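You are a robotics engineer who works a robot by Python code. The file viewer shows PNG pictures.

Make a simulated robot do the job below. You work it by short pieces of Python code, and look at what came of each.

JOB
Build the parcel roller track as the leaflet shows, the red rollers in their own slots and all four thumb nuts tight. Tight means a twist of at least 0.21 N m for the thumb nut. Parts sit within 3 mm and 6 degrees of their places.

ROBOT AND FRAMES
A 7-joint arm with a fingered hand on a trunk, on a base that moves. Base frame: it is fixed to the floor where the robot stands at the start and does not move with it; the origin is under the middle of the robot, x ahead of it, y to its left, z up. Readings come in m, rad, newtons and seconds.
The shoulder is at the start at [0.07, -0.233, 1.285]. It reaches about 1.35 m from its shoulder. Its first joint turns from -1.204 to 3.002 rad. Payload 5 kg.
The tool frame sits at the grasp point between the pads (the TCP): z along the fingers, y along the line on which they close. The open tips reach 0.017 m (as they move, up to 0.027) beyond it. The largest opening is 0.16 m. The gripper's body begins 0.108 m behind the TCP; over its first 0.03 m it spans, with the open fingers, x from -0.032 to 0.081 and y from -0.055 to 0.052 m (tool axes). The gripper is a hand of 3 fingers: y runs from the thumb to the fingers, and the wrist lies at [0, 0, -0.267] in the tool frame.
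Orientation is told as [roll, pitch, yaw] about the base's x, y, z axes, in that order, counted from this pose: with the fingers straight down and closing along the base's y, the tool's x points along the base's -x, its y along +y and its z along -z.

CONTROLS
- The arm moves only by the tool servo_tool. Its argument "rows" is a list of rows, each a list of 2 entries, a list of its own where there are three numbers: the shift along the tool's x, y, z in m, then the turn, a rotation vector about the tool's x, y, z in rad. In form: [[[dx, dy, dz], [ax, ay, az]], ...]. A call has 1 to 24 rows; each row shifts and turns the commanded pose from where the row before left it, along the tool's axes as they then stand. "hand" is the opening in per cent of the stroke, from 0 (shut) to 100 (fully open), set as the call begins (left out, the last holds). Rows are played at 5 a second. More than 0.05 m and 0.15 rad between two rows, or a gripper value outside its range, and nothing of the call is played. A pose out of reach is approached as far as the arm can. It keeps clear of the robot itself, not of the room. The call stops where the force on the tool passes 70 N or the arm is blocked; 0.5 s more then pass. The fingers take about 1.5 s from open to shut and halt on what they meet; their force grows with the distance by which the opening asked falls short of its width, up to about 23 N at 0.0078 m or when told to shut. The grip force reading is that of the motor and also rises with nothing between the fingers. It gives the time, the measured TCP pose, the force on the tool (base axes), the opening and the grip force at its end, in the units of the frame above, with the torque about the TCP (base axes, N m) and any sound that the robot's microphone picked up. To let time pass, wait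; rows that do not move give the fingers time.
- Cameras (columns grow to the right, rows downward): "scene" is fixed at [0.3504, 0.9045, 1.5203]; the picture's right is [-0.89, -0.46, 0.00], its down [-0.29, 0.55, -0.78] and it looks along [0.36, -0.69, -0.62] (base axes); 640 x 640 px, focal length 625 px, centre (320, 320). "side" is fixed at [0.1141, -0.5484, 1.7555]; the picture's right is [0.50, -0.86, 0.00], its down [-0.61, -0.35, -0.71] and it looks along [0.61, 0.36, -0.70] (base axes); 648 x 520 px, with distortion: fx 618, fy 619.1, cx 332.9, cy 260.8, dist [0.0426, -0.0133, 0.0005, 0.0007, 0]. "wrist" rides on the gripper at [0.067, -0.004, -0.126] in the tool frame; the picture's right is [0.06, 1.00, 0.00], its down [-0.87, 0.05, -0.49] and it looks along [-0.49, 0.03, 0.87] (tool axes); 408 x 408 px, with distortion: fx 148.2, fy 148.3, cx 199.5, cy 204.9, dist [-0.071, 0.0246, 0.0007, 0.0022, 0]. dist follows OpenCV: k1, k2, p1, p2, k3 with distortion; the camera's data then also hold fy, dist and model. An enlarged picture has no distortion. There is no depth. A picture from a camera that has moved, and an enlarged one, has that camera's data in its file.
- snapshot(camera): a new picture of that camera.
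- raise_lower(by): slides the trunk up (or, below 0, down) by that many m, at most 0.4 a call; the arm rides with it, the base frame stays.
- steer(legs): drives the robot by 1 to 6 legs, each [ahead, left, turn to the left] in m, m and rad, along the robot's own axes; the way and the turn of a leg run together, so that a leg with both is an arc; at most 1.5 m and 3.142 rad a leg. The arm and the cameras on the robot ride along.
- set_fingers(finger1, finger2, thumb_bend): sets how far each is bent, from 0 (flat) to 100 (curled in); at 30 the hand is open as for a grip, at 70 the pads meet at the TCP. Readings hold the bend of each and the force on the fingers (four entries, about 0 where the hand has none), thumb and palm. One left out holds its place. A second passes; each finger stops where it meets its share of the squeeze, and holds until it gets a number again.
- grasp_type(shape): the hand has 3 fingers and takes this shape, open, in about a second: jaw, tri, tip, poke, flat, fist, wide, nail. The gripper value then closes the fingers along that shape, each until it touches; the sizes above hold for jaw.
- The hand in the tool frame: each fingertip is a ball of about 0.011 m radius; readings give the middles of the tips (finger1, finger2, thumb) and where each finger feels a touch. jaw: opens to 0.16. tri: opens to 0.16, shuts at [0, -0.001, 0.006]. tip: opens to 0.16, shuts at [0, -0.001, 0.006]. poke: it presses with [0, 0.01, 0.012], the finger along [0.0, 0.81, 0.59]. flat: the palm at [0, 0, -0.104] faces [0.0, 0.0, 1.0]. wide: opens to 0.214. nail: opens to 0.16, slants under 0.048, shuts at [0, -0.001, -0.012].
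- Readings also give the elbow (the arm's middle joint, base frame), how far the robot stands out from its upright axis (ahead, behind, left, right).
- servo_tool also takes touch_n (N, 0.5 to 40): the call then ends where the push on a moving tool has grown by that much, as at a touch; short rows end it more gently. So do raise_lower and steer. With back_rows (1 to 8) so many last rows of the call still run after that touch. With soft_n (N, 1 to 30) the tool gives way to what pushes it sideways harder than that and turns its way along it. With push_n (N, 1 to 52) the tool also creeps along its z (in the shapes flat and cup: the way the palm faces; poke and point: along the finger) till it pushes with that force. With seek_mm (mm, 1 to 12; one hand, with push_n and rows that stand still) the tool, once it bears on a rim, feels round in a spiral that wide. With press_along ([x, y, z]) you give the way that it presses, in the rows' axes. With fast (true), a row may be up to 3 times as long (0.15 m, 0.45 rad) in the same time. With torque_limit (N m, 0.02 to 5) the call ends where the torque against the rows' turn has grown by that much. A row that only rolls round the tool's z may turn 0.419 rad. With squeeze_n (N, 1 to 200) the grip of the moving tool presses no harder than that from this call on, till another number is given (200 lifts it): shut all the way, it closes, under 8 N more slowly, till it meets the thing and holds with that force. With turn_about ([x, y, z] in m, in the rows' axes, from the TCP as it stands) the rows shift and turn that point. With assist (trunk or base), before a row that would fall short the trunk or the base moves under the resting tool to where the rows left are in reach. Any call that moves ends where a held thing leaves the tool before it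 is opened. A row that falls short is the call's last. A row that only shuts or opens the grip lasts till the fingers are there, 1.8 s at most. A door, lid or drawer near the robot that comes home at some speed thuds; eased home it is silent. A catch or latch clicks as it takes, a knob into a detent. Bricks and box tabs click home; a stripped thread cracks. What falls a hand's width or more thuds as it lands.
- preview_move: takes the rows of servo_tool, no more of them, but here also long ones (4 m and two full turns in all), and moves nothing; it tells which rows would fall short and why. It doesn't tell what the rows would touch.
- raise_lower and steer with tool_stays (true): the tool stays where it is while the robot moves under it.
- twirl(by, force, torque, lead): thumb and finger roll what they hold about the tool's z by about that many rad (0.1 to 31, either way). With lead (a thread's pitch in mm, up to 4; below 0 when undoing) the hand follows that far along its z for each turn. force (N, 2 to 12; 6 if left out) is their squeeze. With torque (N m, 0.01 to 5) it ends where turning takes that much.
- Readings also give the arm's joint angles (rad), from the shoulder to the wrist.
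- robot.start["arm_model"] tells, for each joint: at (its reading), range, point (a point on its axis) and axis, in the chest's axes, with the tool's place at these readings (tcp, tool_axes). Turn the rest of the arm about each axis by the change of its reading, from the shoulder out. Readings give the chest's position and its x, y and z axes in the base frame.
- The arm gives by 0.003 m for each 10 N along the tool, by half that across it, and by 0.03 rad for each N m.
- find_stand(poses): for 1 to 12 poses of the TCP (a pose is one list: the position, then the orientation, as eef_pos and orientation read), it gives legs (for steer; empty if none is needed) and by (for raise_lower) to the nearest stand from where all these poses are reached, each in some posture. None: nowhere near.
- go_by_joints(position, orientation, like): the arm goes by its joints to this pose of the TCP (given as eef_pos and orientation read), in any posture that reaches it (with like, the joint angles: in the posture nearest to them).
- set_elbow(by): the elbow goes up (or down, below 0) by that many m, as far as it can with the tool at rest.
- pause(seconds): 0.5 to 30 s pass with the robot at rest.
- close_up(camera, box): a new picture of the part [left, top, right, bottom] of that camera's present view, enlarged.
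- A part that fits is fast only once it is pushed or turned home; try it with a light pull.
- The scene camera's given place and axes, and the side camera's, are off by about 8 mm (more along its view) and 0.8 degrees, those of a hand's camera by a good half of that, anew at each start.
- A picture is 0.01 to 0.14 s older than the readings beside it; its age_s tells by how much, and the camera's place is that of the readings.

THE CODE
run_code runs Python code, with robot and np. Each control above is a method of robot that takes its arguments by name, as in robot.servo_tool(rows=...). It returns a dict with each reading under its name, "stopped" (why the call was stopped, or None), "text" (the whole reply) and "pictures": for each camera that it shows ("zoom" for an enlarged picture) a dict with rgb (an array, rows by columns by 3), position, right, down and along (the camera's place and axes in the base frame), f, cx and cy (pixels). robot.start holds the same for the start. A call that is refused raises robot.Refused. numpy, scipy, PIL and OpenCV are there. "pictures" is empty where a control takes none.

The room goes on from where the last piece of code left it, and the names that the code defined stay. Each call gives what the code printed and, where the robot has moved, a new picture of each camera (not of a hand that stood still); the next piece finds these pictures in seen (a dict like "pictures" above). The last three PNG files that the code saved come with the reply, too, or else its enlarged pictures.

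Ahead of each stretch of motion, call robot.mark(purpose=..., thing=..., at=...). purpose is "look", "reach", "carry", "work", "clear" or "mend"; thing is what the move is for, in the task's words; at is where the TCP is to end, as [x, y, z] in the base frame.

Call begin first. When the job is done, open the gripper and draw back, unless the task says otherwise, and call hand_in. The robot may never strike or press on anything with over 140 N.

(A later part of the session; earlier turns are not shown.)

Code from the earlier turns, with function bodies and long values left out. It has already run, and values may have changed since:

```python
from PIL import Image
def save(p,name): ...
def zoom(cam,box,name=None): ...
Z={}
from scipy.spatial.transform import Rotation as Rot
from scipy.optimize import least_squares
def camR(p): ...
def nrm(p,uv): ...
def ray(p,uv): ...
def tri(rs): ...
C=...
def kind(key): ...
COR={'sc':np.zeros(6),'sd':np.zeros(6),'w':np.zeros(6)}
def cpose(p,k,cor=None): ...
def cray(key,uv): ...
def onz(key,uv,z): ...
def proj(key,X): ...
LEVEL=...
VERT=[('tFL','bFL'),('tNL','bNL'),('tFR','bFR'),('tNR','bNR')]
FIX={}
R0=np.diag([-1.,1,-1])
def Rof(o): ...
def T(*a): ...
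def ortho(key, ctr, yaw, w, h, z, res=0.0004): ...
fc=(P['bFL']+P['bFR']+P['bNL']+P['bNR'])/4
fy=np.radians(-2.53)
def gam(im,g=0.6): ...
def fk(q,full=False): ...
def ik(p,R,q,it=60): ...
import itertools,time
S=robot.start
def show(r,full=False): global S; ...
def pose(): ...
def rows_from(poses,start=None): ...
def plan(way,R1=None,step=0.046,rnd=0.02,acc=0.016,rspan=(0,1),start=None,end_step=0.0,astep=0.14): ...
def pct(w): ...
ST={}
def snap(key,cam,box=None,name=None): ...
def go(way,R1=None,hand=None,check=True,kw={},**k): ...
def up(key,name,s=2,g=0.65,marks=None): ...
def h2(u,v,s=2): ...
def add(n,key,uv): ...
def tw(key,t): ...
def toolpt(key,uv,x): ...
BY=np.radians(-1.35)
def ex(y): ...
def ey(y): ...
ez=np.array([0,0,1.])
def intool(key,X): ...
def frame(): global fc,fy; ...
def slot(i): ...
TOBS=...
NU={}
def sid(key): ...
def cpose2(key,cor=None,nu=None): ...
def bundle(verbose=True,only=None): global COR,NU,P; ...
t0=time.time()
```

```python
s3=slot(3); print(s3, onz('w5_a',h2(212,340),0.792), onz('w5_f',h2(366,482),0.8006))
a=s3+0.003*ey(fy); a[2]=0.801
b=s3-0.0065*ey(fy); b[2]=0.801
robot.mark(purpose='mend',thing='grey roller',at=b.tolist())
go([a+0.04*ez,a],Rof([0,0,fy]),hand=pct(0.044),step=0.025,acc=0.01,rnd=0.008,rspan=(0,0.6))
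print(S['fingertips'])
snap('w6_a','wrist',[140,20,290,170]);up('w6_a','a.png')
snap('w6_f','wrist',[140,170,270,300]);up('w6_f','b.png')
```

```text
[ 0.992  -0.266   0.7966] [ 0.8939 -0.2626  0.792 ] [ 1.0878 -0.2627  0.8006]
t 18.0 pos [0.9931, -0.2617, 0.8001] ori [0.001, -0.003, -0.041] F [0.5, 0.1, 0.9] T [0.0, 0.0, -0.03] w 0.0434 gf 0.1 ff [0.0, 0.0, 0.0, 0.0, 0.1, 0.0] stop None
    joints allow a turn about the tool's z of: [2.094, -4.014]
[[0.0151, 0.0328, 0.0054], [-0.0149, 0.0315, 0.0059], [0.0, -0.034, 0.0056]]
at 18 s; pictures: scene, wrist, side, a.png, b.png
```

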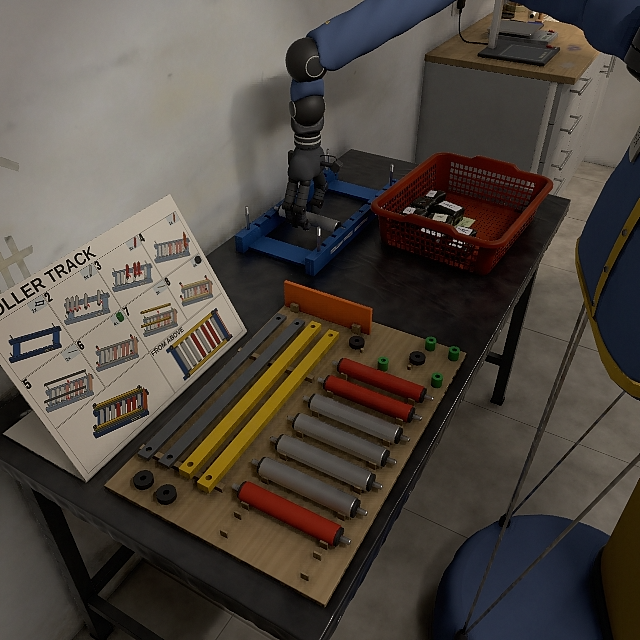

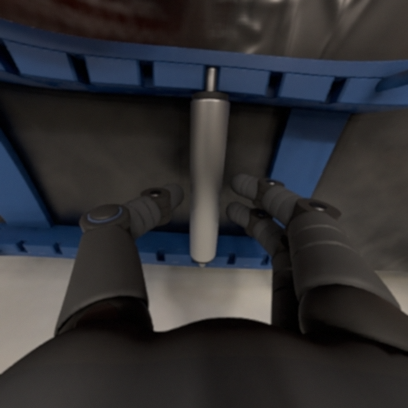

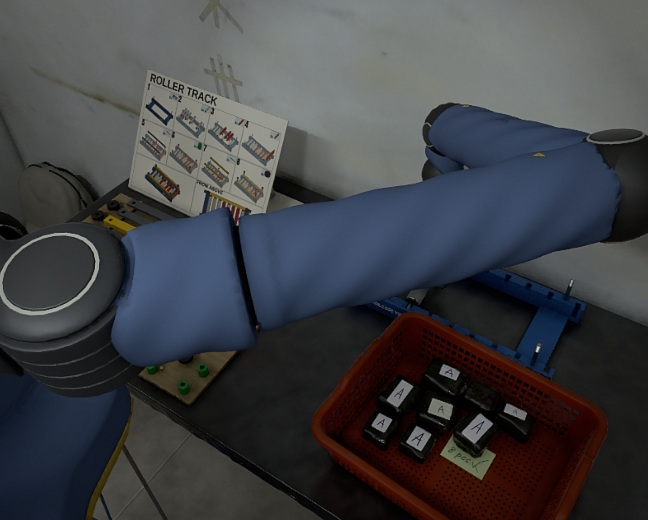

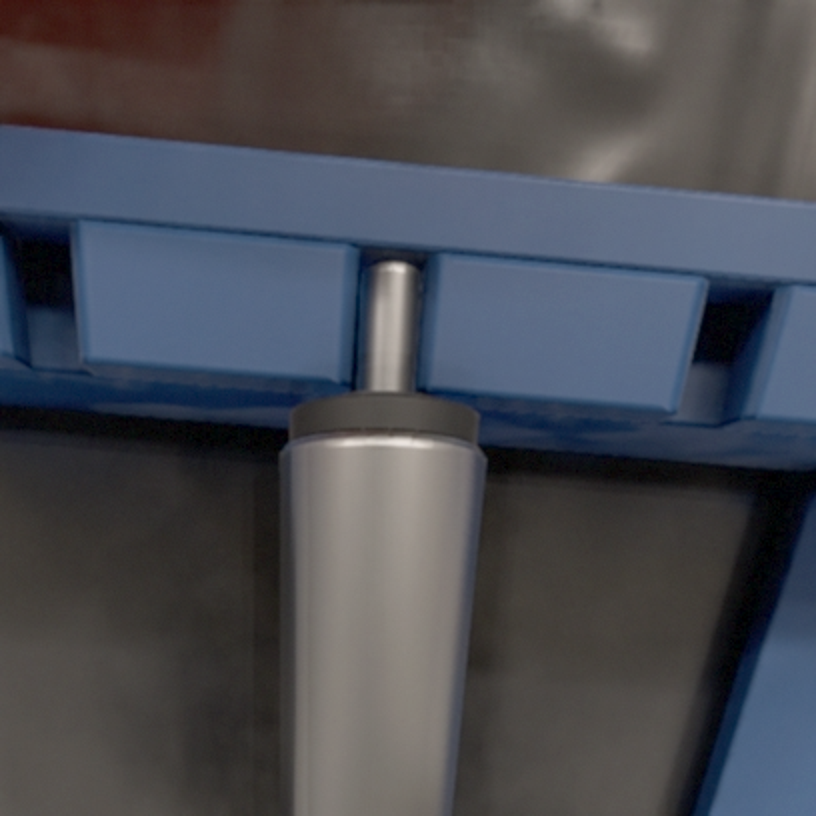

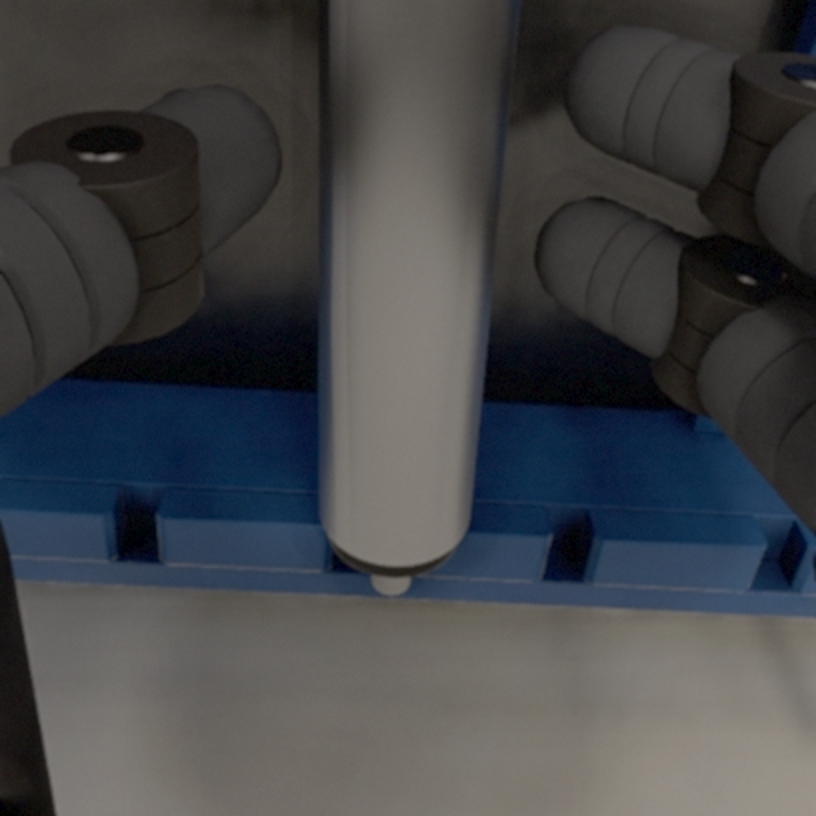

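```python
print([intool('w6_a',onz('w6_a',h2(*uv),0.7966)) for uv in [(358,245),(430,252),(79,221),(708,277)]], intool('w6_a',onz('w6_a',h2(396,262),0.792)), intool('w6_a',slot(3)))
show(robot.servo_tool(rows=[[[0,-0.004,0],[0,0,0]],[[0,-0.003,0],[0,0,0]],[[0,-0.002,0],[0,0,0]],[[0,-0.0012,0],[0,0,0]]],touch_n=3))
snap('w7_f','wrist',[140,170,270,300]);up('w7_f','a.png',1)
snap('sc_7','scene',[245,165,352,272]);up('sc_7','b.png',1)
```

```text
[array([ 0.1   , -0.0095,  0.0032]), array([ 0.1   , -0.0003,  0.0032]), array([ 0.0998, -0.0446,  0.0032]), array([0.1   , 0.0358, 0.0032])] [ 0.1    -0.0043  0.0078] [ 0.0009 -0.0044  0.0035]
t 19.3 pos [0.9919, -0.2717, 0.8006] ori [0.003, -0.003, -0.041] F [0.1, 0.3, -0.5] T [0.0, 0.01, -0.04] w 0.0438 gf 0.0 ff [0.1, 0.4, 0.0, 0.0, 0.0, 0.0] stop None
    touch: [-, [-0.0154, 0.0234, 0.005], -] | joints allow a turn about the tool's z of: [2.094, -4.014]
at 19 s; pictures: scene, wrist, side, a.png, b.png
```

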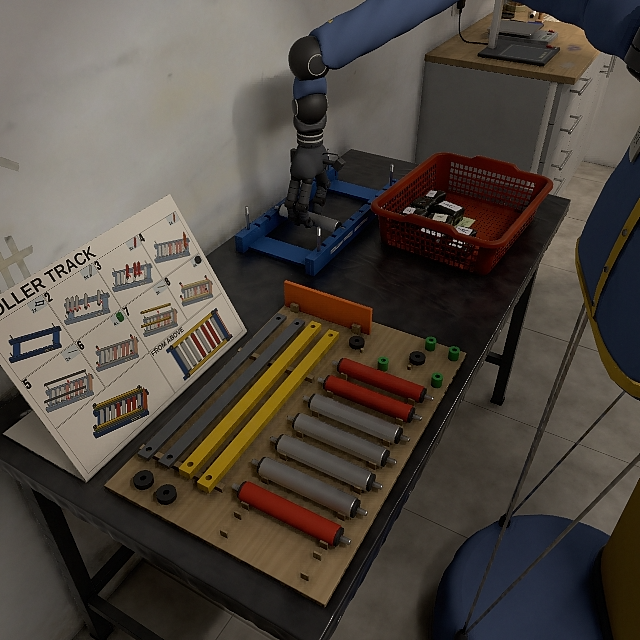

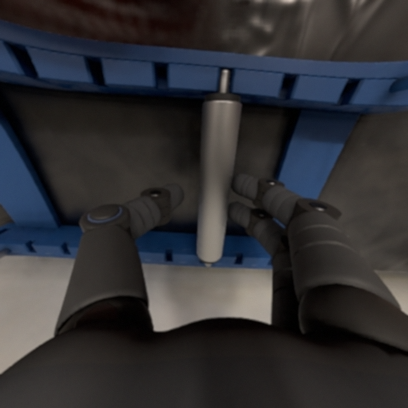

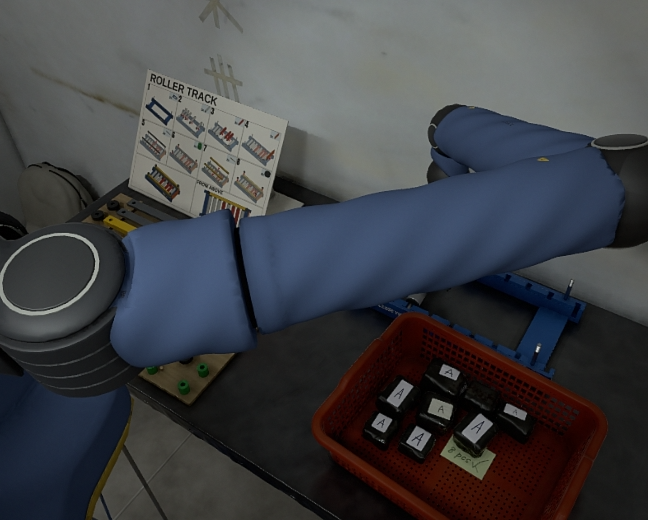

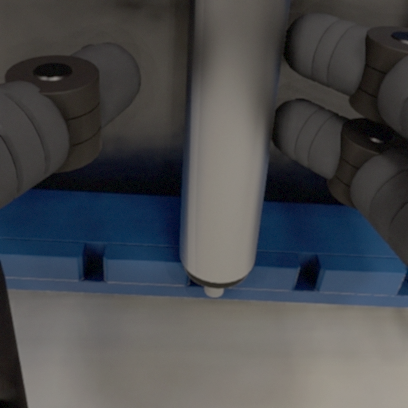

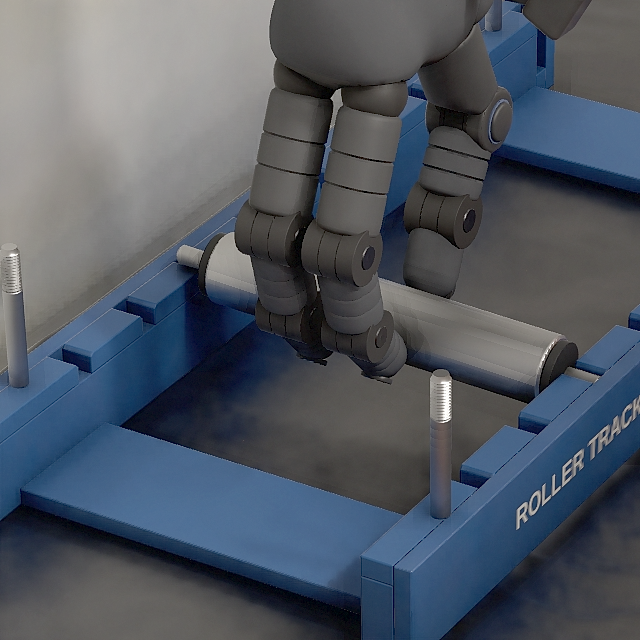

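```python
show(robot.servo_tool(rows=[[[0,-0.002,0],[0,0,0]],[[0,-0.0012,0],[0,0,0]],[[0,0,0],[0,0,0]]],touch_n=3))
snap('sc_7','scene',[245,165,352,272]);up('sc_7','b.png',1)
```

```text
t 20.2 pos [0.9927, -0.2754, 0.8002] ori [0.003, -0.003, -0.041] F [0.1, 1.7, 0.3] T [0.01, 0.0, 0.0] w 0.0435 gf 0.0 ff [0.2, 0.5, 0.1, 0.0, 0.0, 0.0] stop None
    touch: [-, [-0.0146, 0.0228, 0.0079], -] | joints allow a turn about the tool's z of: [2.094, -3.84]
at 20 s; pictures: scene, wrist, side, b.png
```

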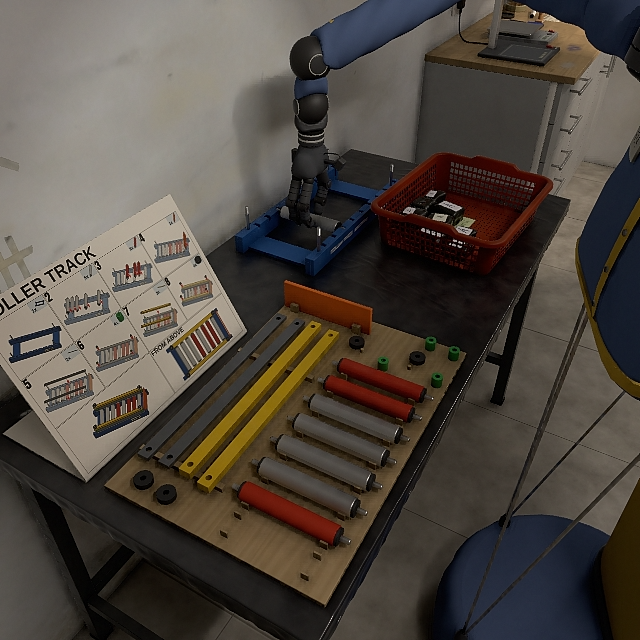

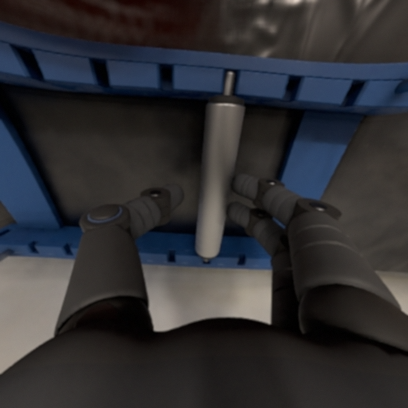

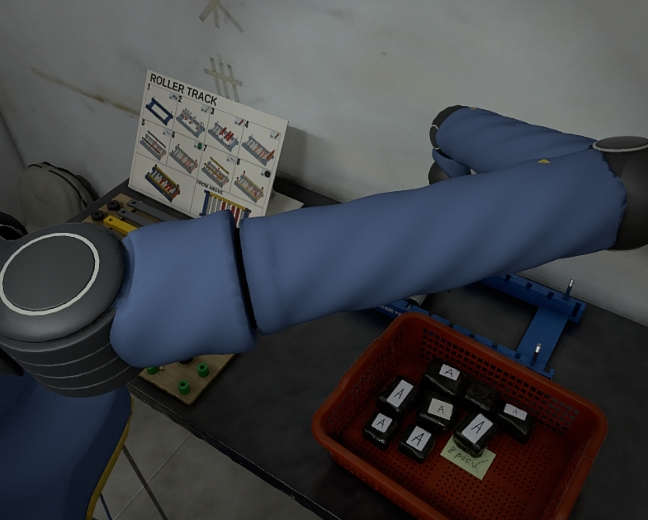

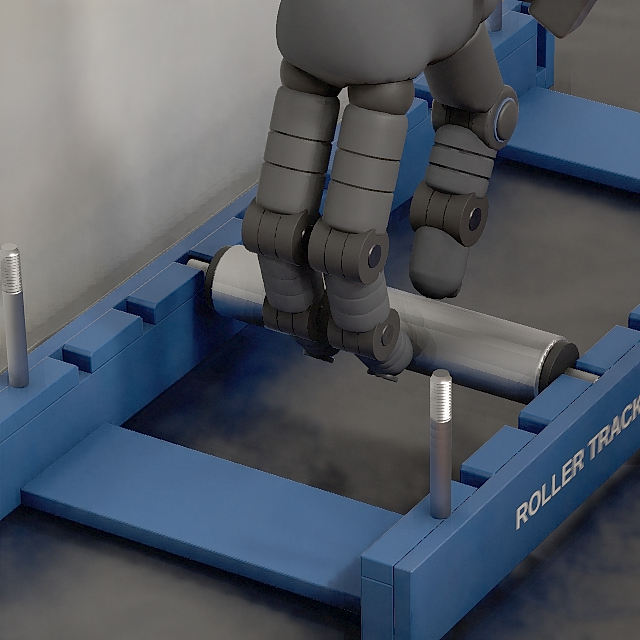

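```python
def cray(key,uv):
    o,R=cpose2(key); d=R@nrm(Z[key],uv); return o,d/np.linalg.norm(d)
def proj(key,X):
    p=Z[key]; o,R=cpose2(key); q=(np.asarray(X,float)-o)@R
    x=q[...,0]/q[...,2]; y=q[...,1]/q[...,2]
    if p.get('dist') is not None:
        k1,k2,p1,p2,k3=p['dist']; r2=x*x+y*y; s=1+k1*r2+k2*r2*r2+k3*r2**3
        x,y=x*s+2*p1*x*y+p2*(r2+2*x*x), y*s+p1*(r2+2*y*y)+2*p2*x*y
    return np.stack([x*p['f']+p['cx'],y*p.get('fy',p['f'])+p['cy']],-1)
def linedist(key,uv,c,a):
    o,d=cray(key,uv); n=np.cross(d,a); n/=np.linalg.norm(n); return abs((o-c)@n)
E=[('w2_a',h2(315,330)),('w2_a',h2(451,335)),('w2_a',h2(343,700)),('w2_a',h2(455,700)),('w3_a',h2(45,400)),('w3_a',h2(220,420)),('w3_a',h2(92,790)),('w3_a',h2(228,790)),('w3_f',h2(52,10)),('w3_f',h2(217,10)),('w3_f',h2(117,560)),('w3_f',h2(228,550)),('sc_R',(250,292)),('sc_R',(250,358))]
def f(v): return [(linedist(k,uv,np.array([0.5313,v[0],v[1]]),ex(v[2]))-v[3])*1000 for k,uv in E[:12]]
s=least_squares(f,[0.471,0.775,BY,0.015],x_scale=0.001); print(s.x,np.degrees(s.x[2]),s.fun)
E=[('w6_a',h2(280,460)),('w6_a',h2(487,462))]
for z in (0.791,0.792,0.793): print(z,[linedist(k,uv,onz('w6_a',h2(384,460),z),ex(fy+0.04)) for k,uv in E])
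snap('sc_8','scene',[205,470,345,610]); 
def circ(c,a,r,n=24):
    u=np.cross(a,ez) if abs(a[2])<0.9 else np.array([1.,0,0]); u=u/np.linalg.norm(u); v=np.cross(a,u); return [c+r*(np.cos(t)*u+np.sin(t)*v) for t in np.linspace(0,2*np.pi,n,endpoint=False)]
c=np.array([0.5313,s.x[0],s.x[1]])
up('sc_8','a.png',1,marks=circ(c+ex(BY)*0.021,ex(BY),s.x[3],12)+[c])
```

```text
[ 0.4705  0.7737 -0.0253  0.0148] -1.4513510334328985 [-0.0814  0.0762  0.2126  0.199   0.1594 -0.213   0.2648 -0.3099 -0.3939  0.2032 -0.1621  0.0452]
0.791 [np.float64(0.015306173998613216), np.float64(0.015002733460967553)]
0.792 [np.float64(0.01519372778147141), np.float64(0.014892516458036258)]
0.793 [np.float64(0.01508128156432966), np.float64(0.014782299455104907)]
at 20 s; pictures: a.png
```

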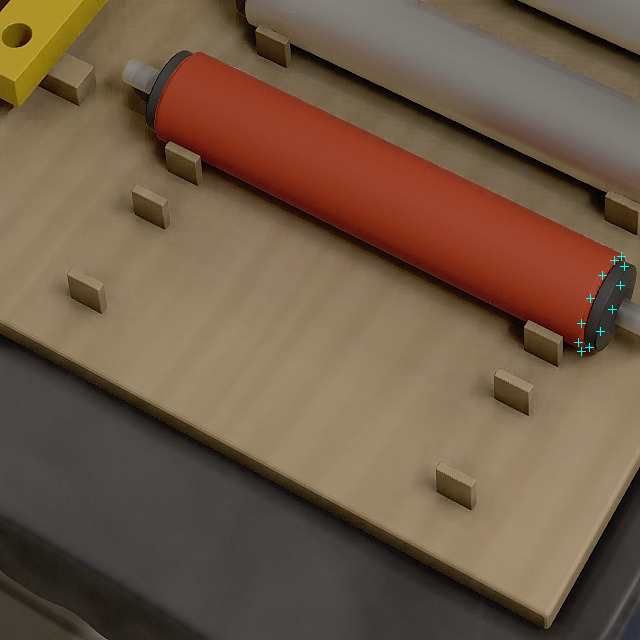

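```python
BY=np.radians(-1.42); ZR=0.7737
def roller(i):
    n=P['r%dn'%i] if 'r%dn'%i in P else (P['r3n']+P['r5n'])/2
    c=n+0.0965*ex(BY)-0.0004*ey(BY); c[2]=ZR; return c
def Rt(yaw,roll=0): return Rot.from_euler('z',yaw).as_matrix()@Rot.from_euler('x',roll).as_matrix()@R0
GP=np.array([0,-0.0005,0.0055])   # middle between the tip centres, tool frame
p=pose()[0]
robot.mark(purpose='reach',thing='grey roller',at=(roller(3)+0.0055*ez).tolist())
Rg=Rt(BY,np.radians(5)); print(Rg@np.array([0,0.025,0.006]),Rg@np.array([0,-0.026,0.0047]))
g=roller(3)-Rg@GP
way=[[p[0],p[1]+0.004,0.815],[p[0],p[1]+0.01,0.875],[0.97,-0.1,0.885],[0.66,0.37,0.875],g+0.07*ez,g+0.022*ez]
rows=rows_from(plan(way,Rg,step=0.068,acc=0.016,rspan=(0.1,0.85),rnd=0.018));print(len(rows),robot.preview_move(rows=rows)['text'])
```

```text
[ 0.0006  0.0254 -0.0038] [-0.0006 -0.0255 -0.0069]
17 every row is in reach
fingertips at the last pose, as now bent (base frame): [[0.613, 0.45, 0.797], [0.643, 0.45, 0.796], [0.626, 0.383, 0.793]]
at 20 s; pictures: scene, wrist, side
```

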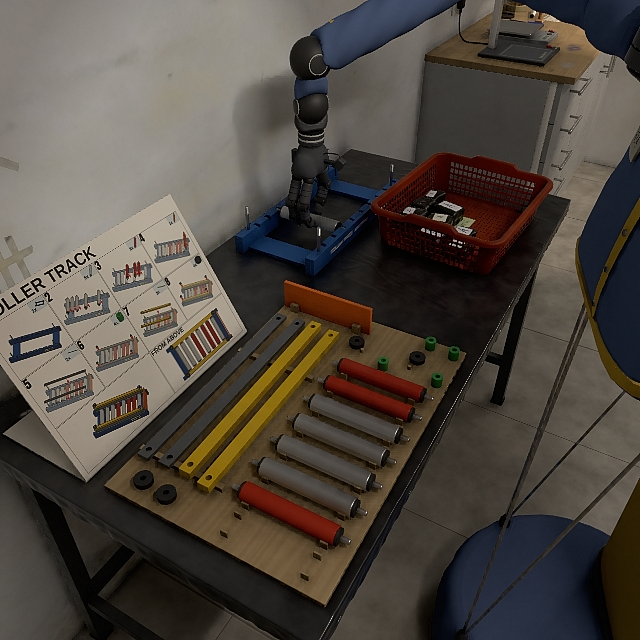

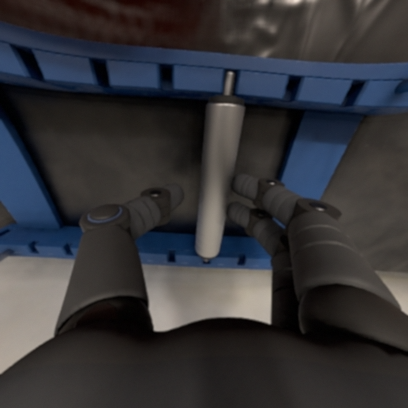

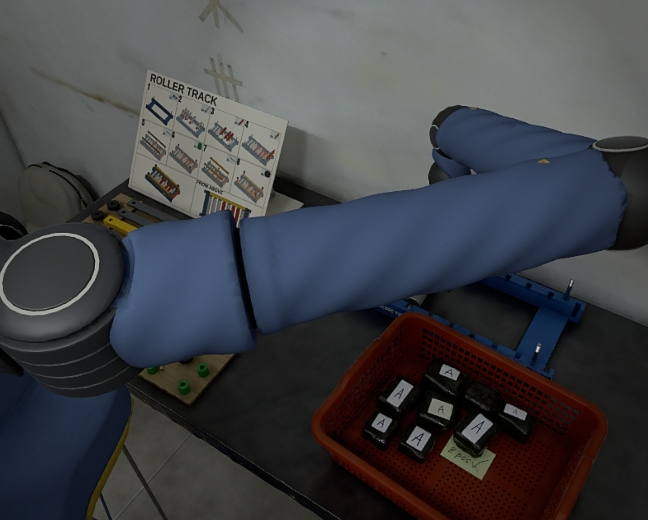

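```python
def go(way,R1=None,hand=None,check=False,kw={},**k):
    rows=rows_from(plan(way,R1,**k)); kw=dict(kw)
    if max(np.linalg.norm(r[0]) for r in rows)>0.0499 or max(np.linalg.norm(r[1]) for r in rows)>0.1499: kw['fast']=True
    if check and len(rows)<=24 and not kw.get('assist'):
        t=robot.preview_move(rows=rows)['text']
        if not t.startswith('every row is in reach'): print('PREVIEW',t); raise Exception('not in reach')
    for i in range(0,len(rows),24):
        a=dict(kw)
        if hand is not None and i==0: a['hand']=hand
        r=show(robot.servo_tool(rows=rows[i:i+24],**a))
        if r['stopped']: break
    return r
way[-1]=g+0.027*ez
go(way,Rg,step=0.068,acc=0.016,rspan=(0.1,0.85),rnd=0.018); print(way[-1],S['joint angles'])
def rollermarks(c,yaw,R=None):
    a=ex(yaw) if R is None else R
    b=np.cross(ez,a); b/=np.linalg.norm(b)
    return [c+a*s*0.0965+b*t*0.004 for s in(-1,1) for t in(-1,1)]+[c+a*s+b*t*0.015 for s in(-0.075,-0.04,0.04,0.075) for t in(-1,1)]
snap('w9','wrist',[95,50,315,270]); up('w9','a.png',2,marks=rollermarks(roller(3),BY))
```

```text
t 24.0 pos [0.628, 0.417, 0.8073] ori [0.085, 0.002, -0.026] F [0.5, 0.0, -0.3] T [-0.03, -0.02, 0.02] w 0.0435 gf 0.1 ff [0.0, 0.1, 0.0, 0.1, 0.0, 0.1] stop None
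    joints allow a turn about the tool's z of: [0.873, -5.411]
[0.6268 0.4162 0.8062] [1.576, 0.023, -1.904, 1.909, -1.185, -0.157, 2.19]
at 24 s; pictures: scene, wrist, side, a.png
```

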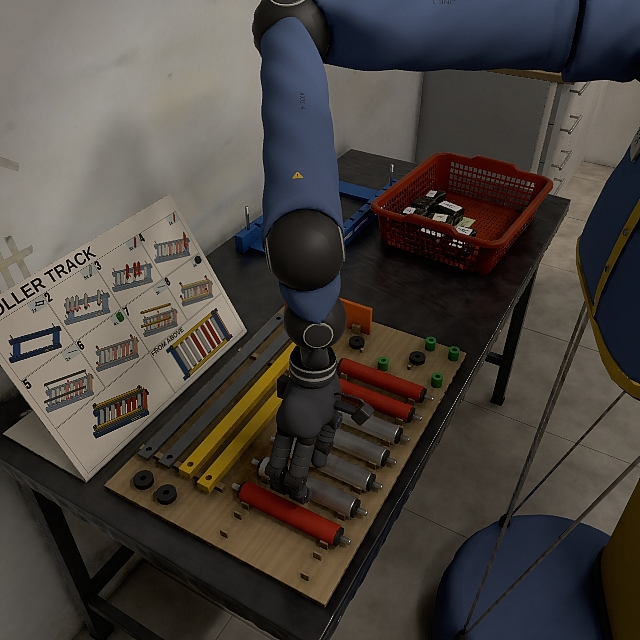

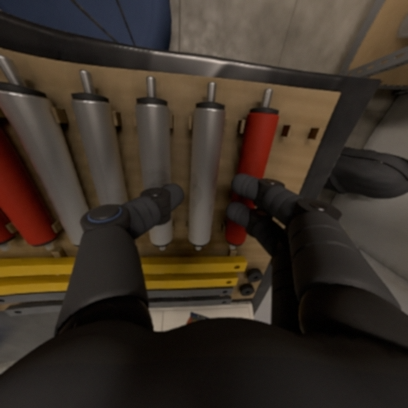

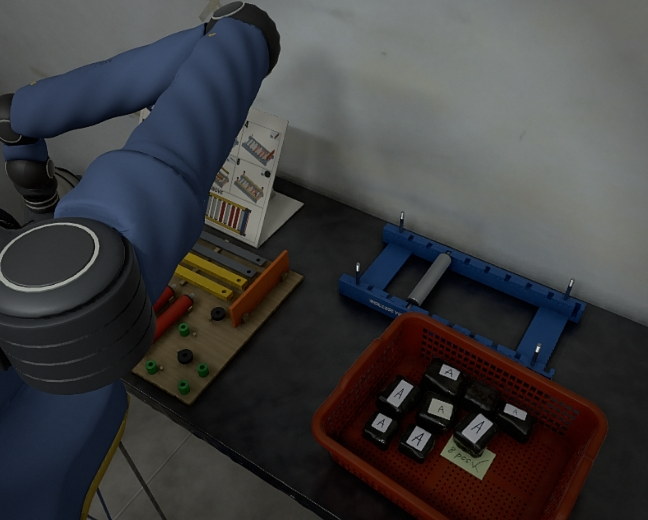

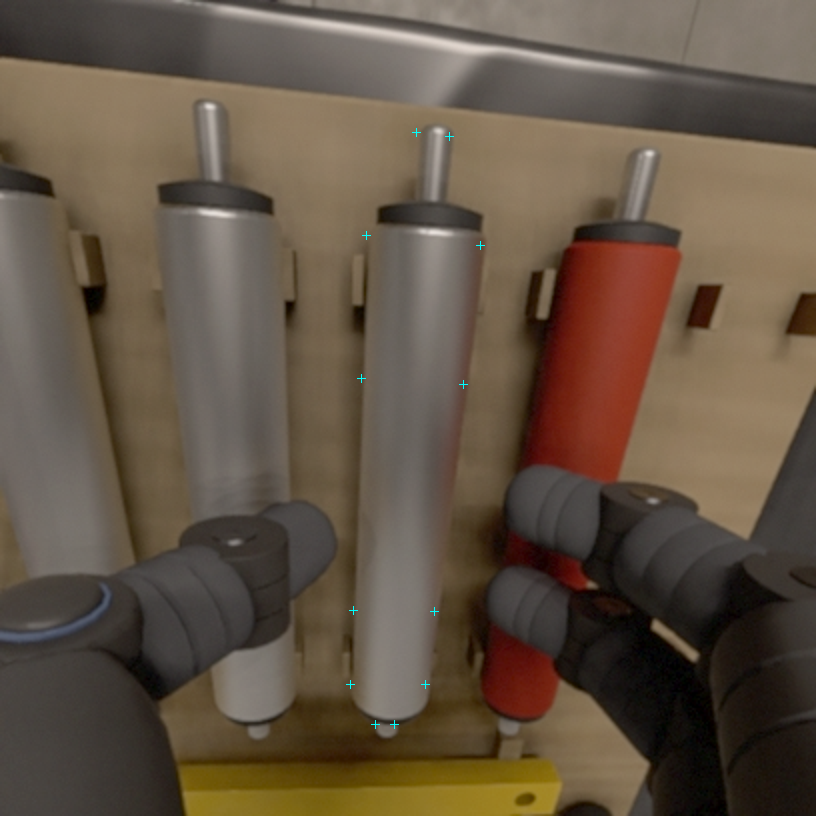

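```python
g2=g+np.array([-0.0008,0.0008,0])
go([g2+0.015*ez,g2],Rg,hand=pct(0.0305),step=0.007,acc=0.003,rnd=0.003,kw=dict(touch_n=11)); print(g2,S['fingertips'])
```

```text
t 25.9 pos [0.6253, 0.4172, 0.7864] ori [0.088, 0.003, -0.028] F [-0.1, -0.5, 3.5] T [0.04, 0.05, -0.01] w 0.0303 gf 0.0 ff [1.7, 1.5, 0.1, 0.0, 3.0, 0.1] stop stopped in row 6: the force on the tool changed by as much as was asked; the commanded pose now lies on the row's line, as far along as the tool got
    touch: [[0.0148, 0.0413, 0.0052], [-0.015, 0.0404, 0.0053], [-0.0004, -0.0378, 0.0033]] | joints allow a turn about the tool's z of: [0.873, -5.411] | stopped in row 6: the force on the tool changed by as much as was asked; the commanded pose now lies on the row's line, as far along as the tool got
[0.626  0.417  0.7792] [[0.0156, 0.0256, 0.0061], [-0.0145, 0.0253, 0.0057], [-0.0008, -0.0271, 0.0039]]
at 26 s; pictures: scene, wrist, side
```

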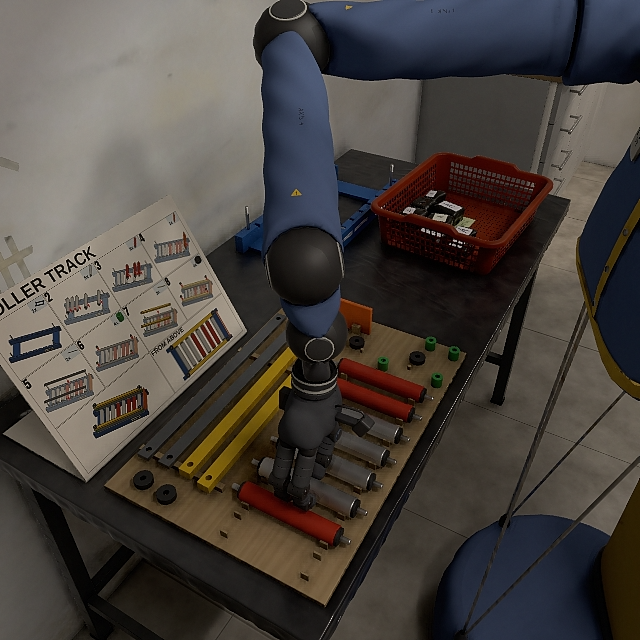

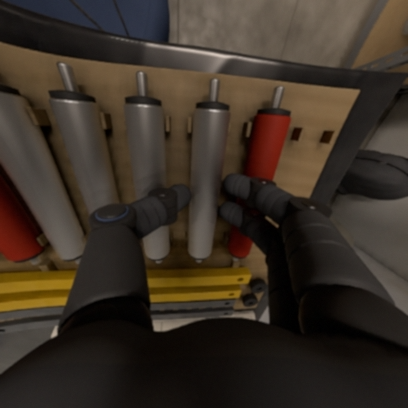

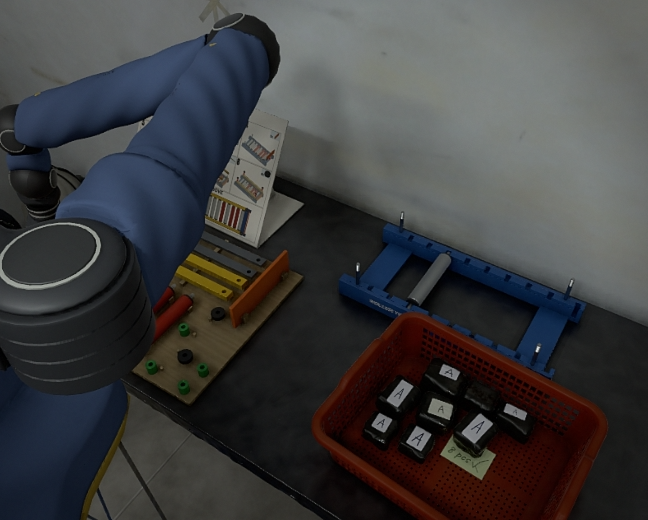

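```python
show(robot.servo_tool(rows=[[[0,0,0.001],[0,0,0]],[[0,0,0.002],[0,0,0]],[[0,0,0.0015],[0,0,0]],[[0,0,0.001],[0,0,0]]],hand=pct(0.0265)));print(S['fingertips'])
snap('w10','wrist',[95,50,315,270]); up('w10','a.png',2,marks=rollermarks(roller(3),BY)+rollermarks(roller(2),BY)+rollermarks(roller(4),BY))
```

```text
t 27.2 pos [0.6248, 0.4175, 0.7835] ori [0.09, 0.002, -0.028] F [-0.4, -2.0, 11.2] T [0.08, 0.01, -0.02] w 0.0282 gf 6.6 ff [5.3, 4.7, 0.1, 0.1, 8.1, 0.0] stop None
    touch: [[0.0152, 0.0223, 0.0064], [-0.015, 0.0213, 0.0061], [-0.0004, -0.0147, 0.0071]] | joints allow a turn about the tool's z of: [0.873, -5.411]
[[0.0151, 0.0223, 0.0049], [-0.0151, 0.0217, 0.0048], [0.0003, -0.0239, 0.0041]]
at 27 s; pictures: scene, wrist, side, a.png
```

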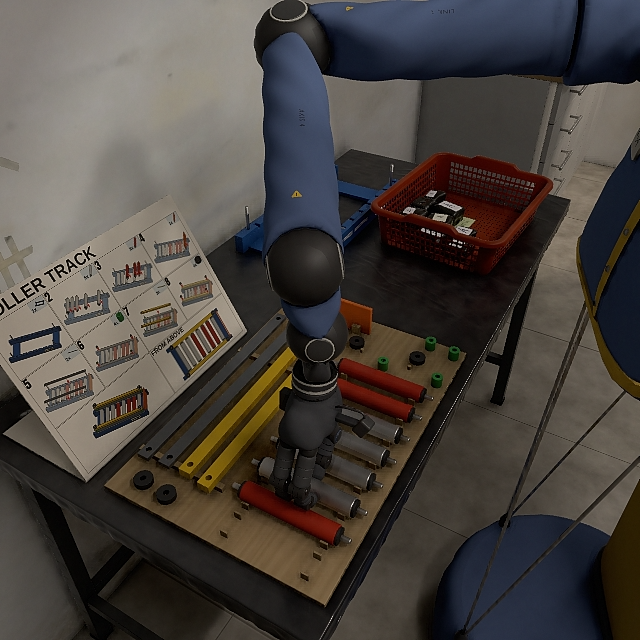

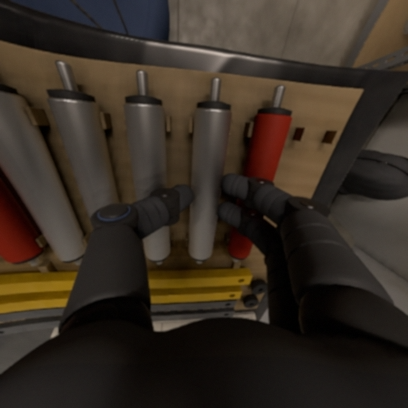

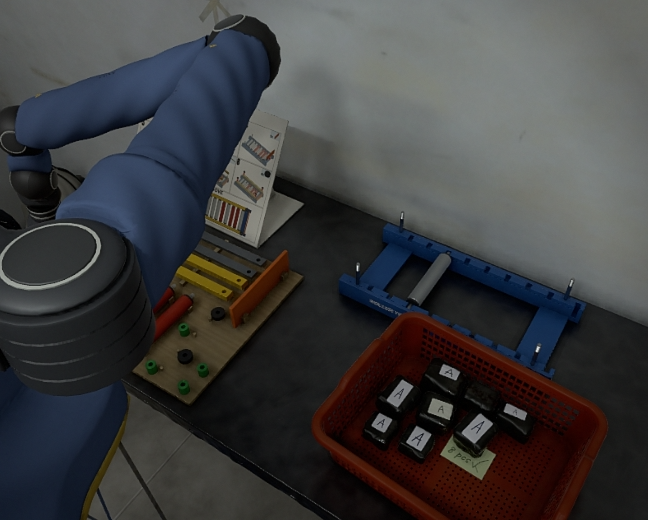

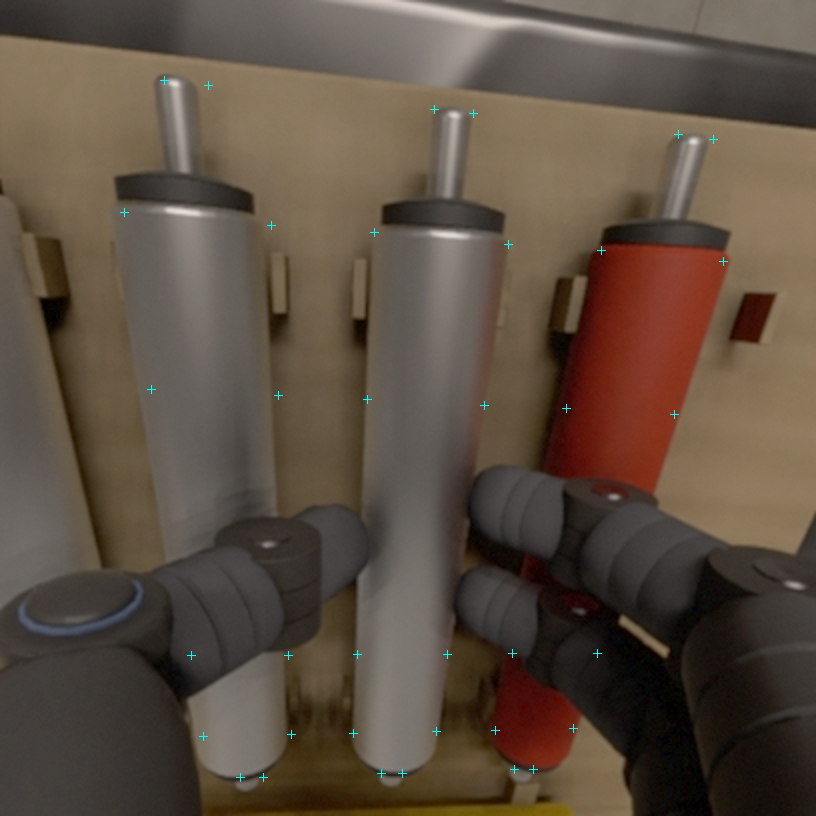

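```python
p,R=pose(); piv=p+R@np.array([0,0.022,0.005])
R2=Rt(BY,np.radians(12)); p2=piv-R2@np.array([0,0.022,0.005])+np.array([0,-0.0005,0.0003])
go([p2],R2,hand=pct(0.0295),step=0.002,acc=0.001,astep=0.04); print(S['fingertips'])
p,R=pose(); print([p+R@np.array(t)-roller(3) for t in S['fingertips']])
```

```text
t 28.5 pos [0.6254, 0.4171, 0.784] ori [0.176, -0.002, -0.024] F [-1.2, -0.1, 22.4] T [-1.02, 0.03, -0.05] w 0.0289 gf 0.1 ff [0.6, 0.4, 0.0, 0.0, 43.0, 0.0] stop None
    touch: [[0.0155, 0.0137, 0.0093], [-0.015, 0.0131, 0.0094], [0.0, -0.0303, -0.0004]] | joints allow a turn about the tool's z of: [0.873, -5.411]
[[0.0149, 0.0241, 0.0052], [-0.0161, 0.0242, 0.0059], [-0.0002, -0.0229, 0.0035]]
[array([-0.0157,  0.0259,  0.0094]), array([0.0153, 0.0254, 0.0088]), array([-0.0017, -0.021 ,  0.0028])]
at 29 s; pictures: scene, wrist, side
```

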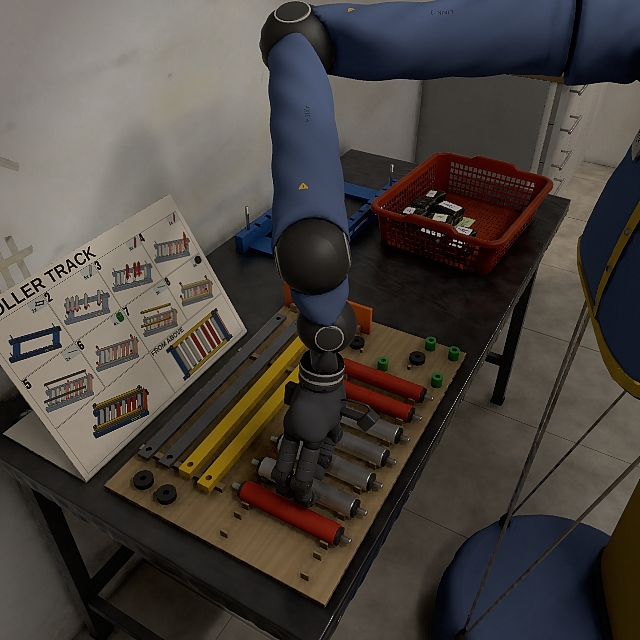

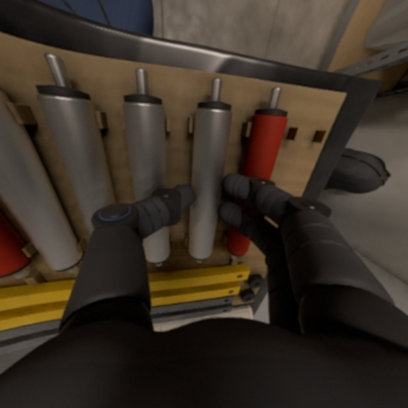

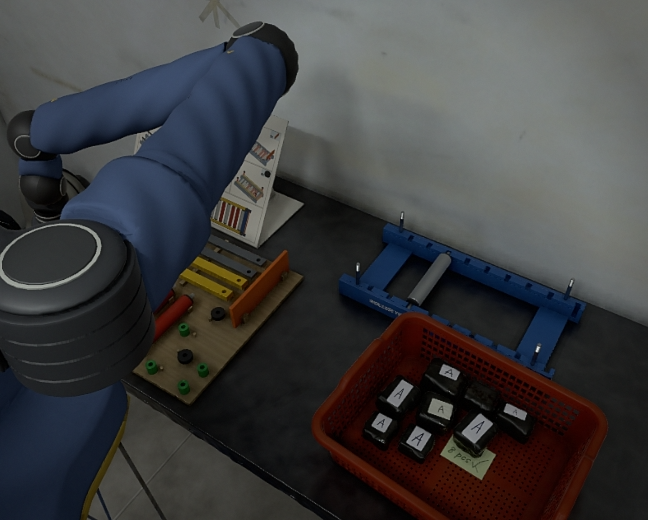

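```python
snap('w11','wrist',[120,150,290,260]); up('w11','a.png',2,0.5,marks=[tw('w11',t) for t in S['fingertips']])
snap('sc_11','scene',[255,425,362,532]); up('sc_11','b.png',1,0.6)
print(S['text'])
```

```text
clock: 28.5
eef_pos: [0.6254, 0.4171, 0.784]
orientation: [0.176, -0.002, -0.024]
ft_force: [-1.2, -0.1, 22.4]
wrist_torque: [-1.02, 0.03, -0.05]
width: 0.0289
gripper_force: 0.1
shape: jaw
bend: [64.0, 64.0, 63.0]
finger forces: [0.6, 0.4, 0.0, 0.0, 43.0, 0.0]
fingertips: [[0.0149, 0.0241, 0.0052], [-0.0161, 0.0242, 0.0059], [-0.0002, -0.0229, 0.0035]]
touch: [[0.0155, 0.0137, 0.0093], [-0.015, 0.0131, 0.0094], [0.0, -0.0303, -0.0004]]
joint angles: [1.527, 0.073, -1.916, 1.943, -1.114, -0.269, 2.147]
elbow: [0.8514, 0.0224, 1.276]
joints allow a turn about the tool's z of: [0.873, -5.411]
trunk travel left (down, up): [-0.704, 0.236]
robot x, y, heading: [0.1726, 0.0601, 0.301]
stands out: [0.716, 0.28, 0.28, 0.33]
chest position: [0.1808, 0.0597, 1.314]
chest axes: [[0.954, 0.2997, -0.0032], [-0.2997, 0.954, 0.0016], [0.0036, -0.0006, 1.0]]
at 29 s; pictures: a.png, b.png
```

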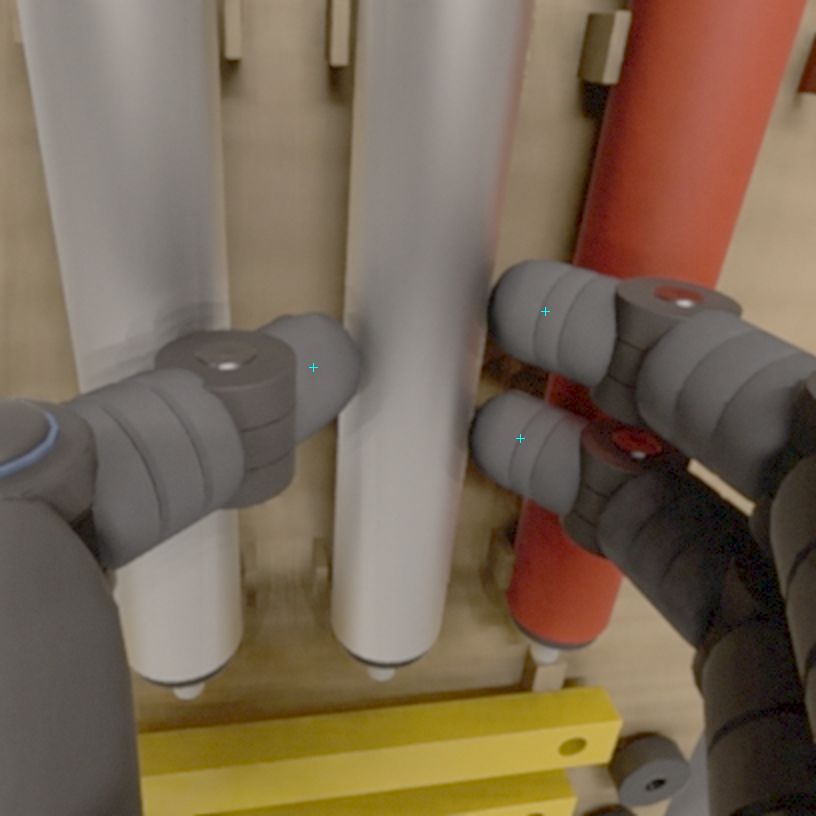

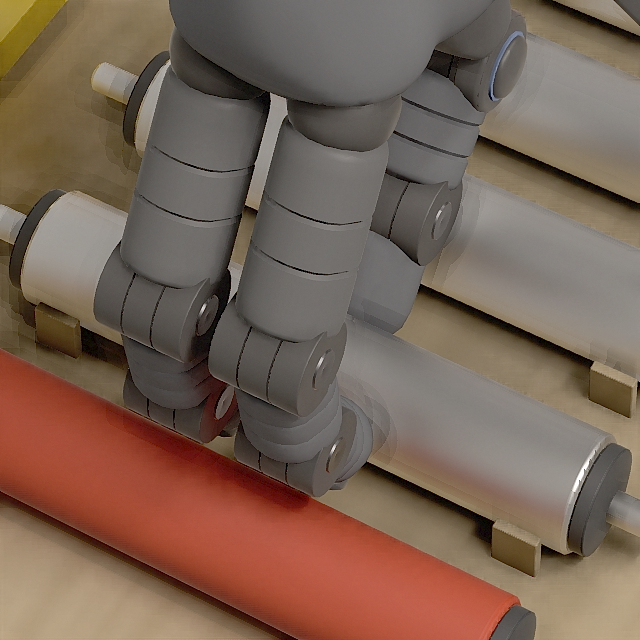

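```python
for a,b in [((441,222),(226,355)),((333,455),(681,297)),((224,405),(636,445))]:
    x,e=T(('sc_11',a),('w11',h2(*b))); print(intool('w11',x),e,x-roller(3))
print(toolpt('sc_11',(325,368),0.028),toolpt('sc_11',(515,65),0.016))
for x in (0.012,0.014): print(toolpt('w11',h2(157,362),x),toolpt('w11',h2(296,362),x))
print(toolpt('w11',h2(617,298),0.027),toolpt('w11',h2(741,310),0.027))
for uv in [(188,692),(381,672),(545,653)]: print(onz('w11',h2(*uv),0.7755))
```

```text
[ 0.0131 -0.0357 -0.0208] [0.2 0.2] [-0.0154 -0.0376  0.0245]
[ 0.0264  0.0416 -0.0146] [0. 0.] [-0.0269  0.0399  0.0319]
[-0.0035  0.0415 -0.0142] [0.5 0.5] [0.003  0.0391 0.0315]
[ 0.028   0.0547 -0.0534] [ 0.016  -0.0636 -0.0529]
[ 0.012  -0.0468 -0.0234] [ 0.012  -0.0239 -0.02  ]
[ 0.014  -0.0454 -0.0274] [ 0.014  -0.0235 -0.0242]
[ 0.027   0.0289 -0.0192] [ 0.027  0.049 -0.021]
[0.7235 0.3606 0.7755]
[0.7243 0.4143 0.7755]
[0.7241 0.4644 0.7755]
at 29 s; pictures: none, as the robot has not moved
```

```python
p,R=pose(); Rc=Rt(BY,np.radians(12))
rows=rows_from(plan([p+np.array([0,-0.0003,0.001])],Rt(BY,np.radians(3)),step=0.002,acc=0.001,astep=0.045,start=(p,Rc)),start=(p,Rc))
show(robot.servo_tool(rows=rows,hand=pct(0.026)))
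p,R=pose(); print([p+R@np.array(t)-roller(3) for t in S['fingertips']])
```

```text
t 29.8 pos [0.6249, 0.4162, 0.7845] ori [0.065, 0.0, -0.023] F [-1.0, -3.4, 14.9] T [0.55, -0.03, 0.02] w 0.0281 gf 6.9 ff [9.5, 10.0, 0.0, 0.1, 6.0, 0.1] stop None
    touch: [[0.0148, 0.03, 0.0049], [-0.0151, 0.0303, 0.0041], [-0.0005, -0.0173, 0.0058]] | joints allow a turn about the tool's z of: [0.873, -5.411]
[array([-0.0161,  0.0237,  0.0075]), array([0.0135, 0.0233, 0.007 ]), array([-0.0016, -0.0235,  0.0049])]
at 30 s; pictures: scene, wrist, side
```

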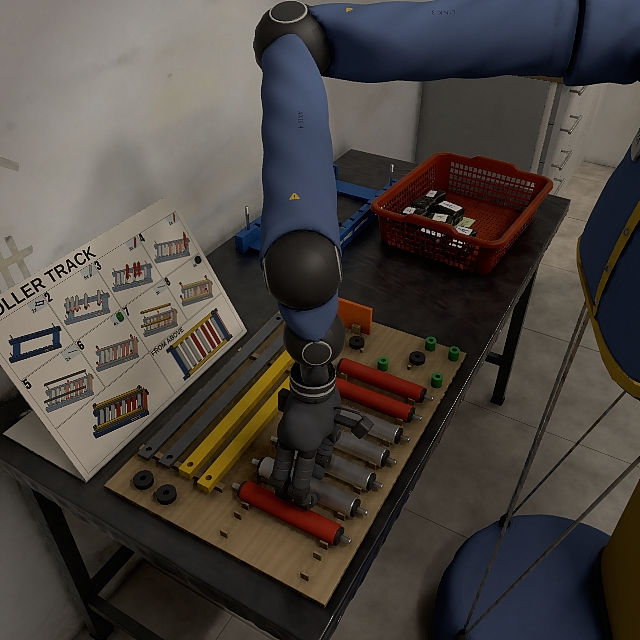

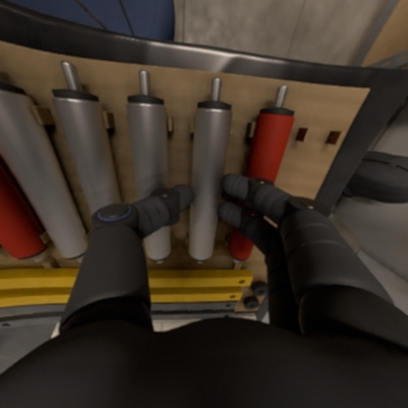

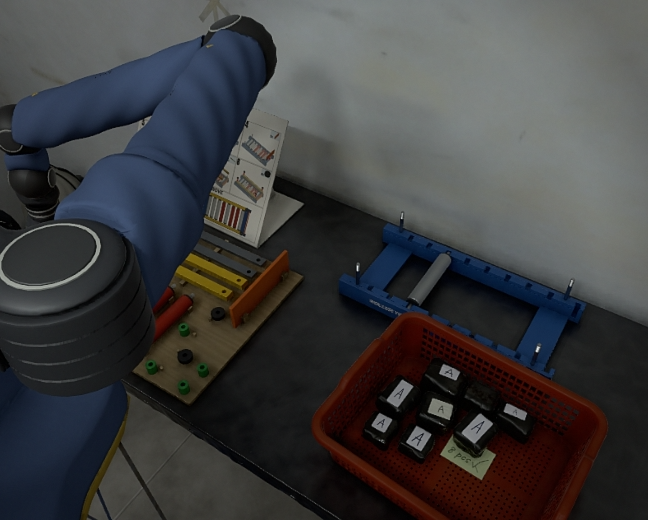

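```python
ZERO=[[0,0,0],[0,0,0]]
p,R=pose(); pc=p+np.array([0.0,0.0005,-0.0045]); Rc=Rt(BY,np.radians(3))
Rg=Rt(BY,np.radians(-8)); off=np.array([-0.0014,-0.0005,0.0115])
e=roller(1)+0.0008*ey(BY)-Rg@off+0.008*ez
way=[[p[0],p[1],0.83],[e[0],e[1],0.83],e]
rows=rows_from(plan(way,Rg,step=0.03,acc=0.012,rnd=0.009,start=(pc,Rc),rspan=(0.2,0.8)),start=(pc,Rc)); print(len(rows),e,robot.preview_move(rows=rows)['text'])
robot.mark(purpose='carry',thing='grey roller',at=(e-0.008*ez).tolist())
show(robot.servo_tool(rows=[ZERO],hand=0,squeeze_n=9))
snap('w12_0','wrist',[160,220,250,310])
show(robot.servo_tool(rows=rows))
snap('w12_1','wrist',[160,220,250,310])
if not S['stopped']:
    p,R=pose(); d=e-p; d[2]=0
    go([p+d-0.003*ez,p+d-0.009*ez],Rg,step=0.004,acc=0.004,rnd=0.001,kw=dict(touch_n=3))
snap('w12_2','wrist',[160,220,250,310]); print(S['fingertips'])
Image.fromarray(gam(np.hstack([Z['w12_%d'%i]['rgb'] for i in range(3)]))).save('a.png')
```

```text
8 [0.6278 0.5226 0.793 ] every row is in reach
fingertips at the last pose, as now bent (base frame): [[0.613, 0.544, 0.782], [0.643, 0.544, 0.782], [0.627, 0.498, 0.79]]
t 30.5 pos [0.6249, 0.4161, 0.7843] ori [0.066, -0.002, -0.023] F [-0.7, -2.9, 14.1] T [0.47, 0.0, 0.03] w 0.0287 gf 8.9 ff [9.4, 9.5, 0.1, 0.0, 7.8, 0.0] stop None
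    mean force: [-1.52, -2.99, 13.69] | touch: [[0.015, 0.029, 0.0053], [-0.0153, 0.0298, 0.0044], [-0.0001, -0.0154, 0.0056]] | joints allow a turn about the tool's z of: [0.873, -5.411]
t 31.6 pos [0.6255, 0.4188, 0.8139] ori [0.053, 0.001, -0.025] F [-0.3, 0.8, 0.3] T [0.0, 0.08, 0.0] w 0.0165 gf 8.5 ff [0.0, 0.0, 0.0, 0.0, 0.0, 0.1] stop stopped in row 4: the held thing left the tool; the commanded pose is now the measured one
    joints allow a turn about the tool's z of: [0.873, -5.411] | stopped in row 4: the held thing left the tool; the commanded pose is now the measured one
[[0.0158, 0.0154, 0.0041], [-0.0149, 0.0154, 0.0059], [0.0, -0.0123, 0.0021]]
at 32 s; pictures: scene, wrist, side, a.png
```

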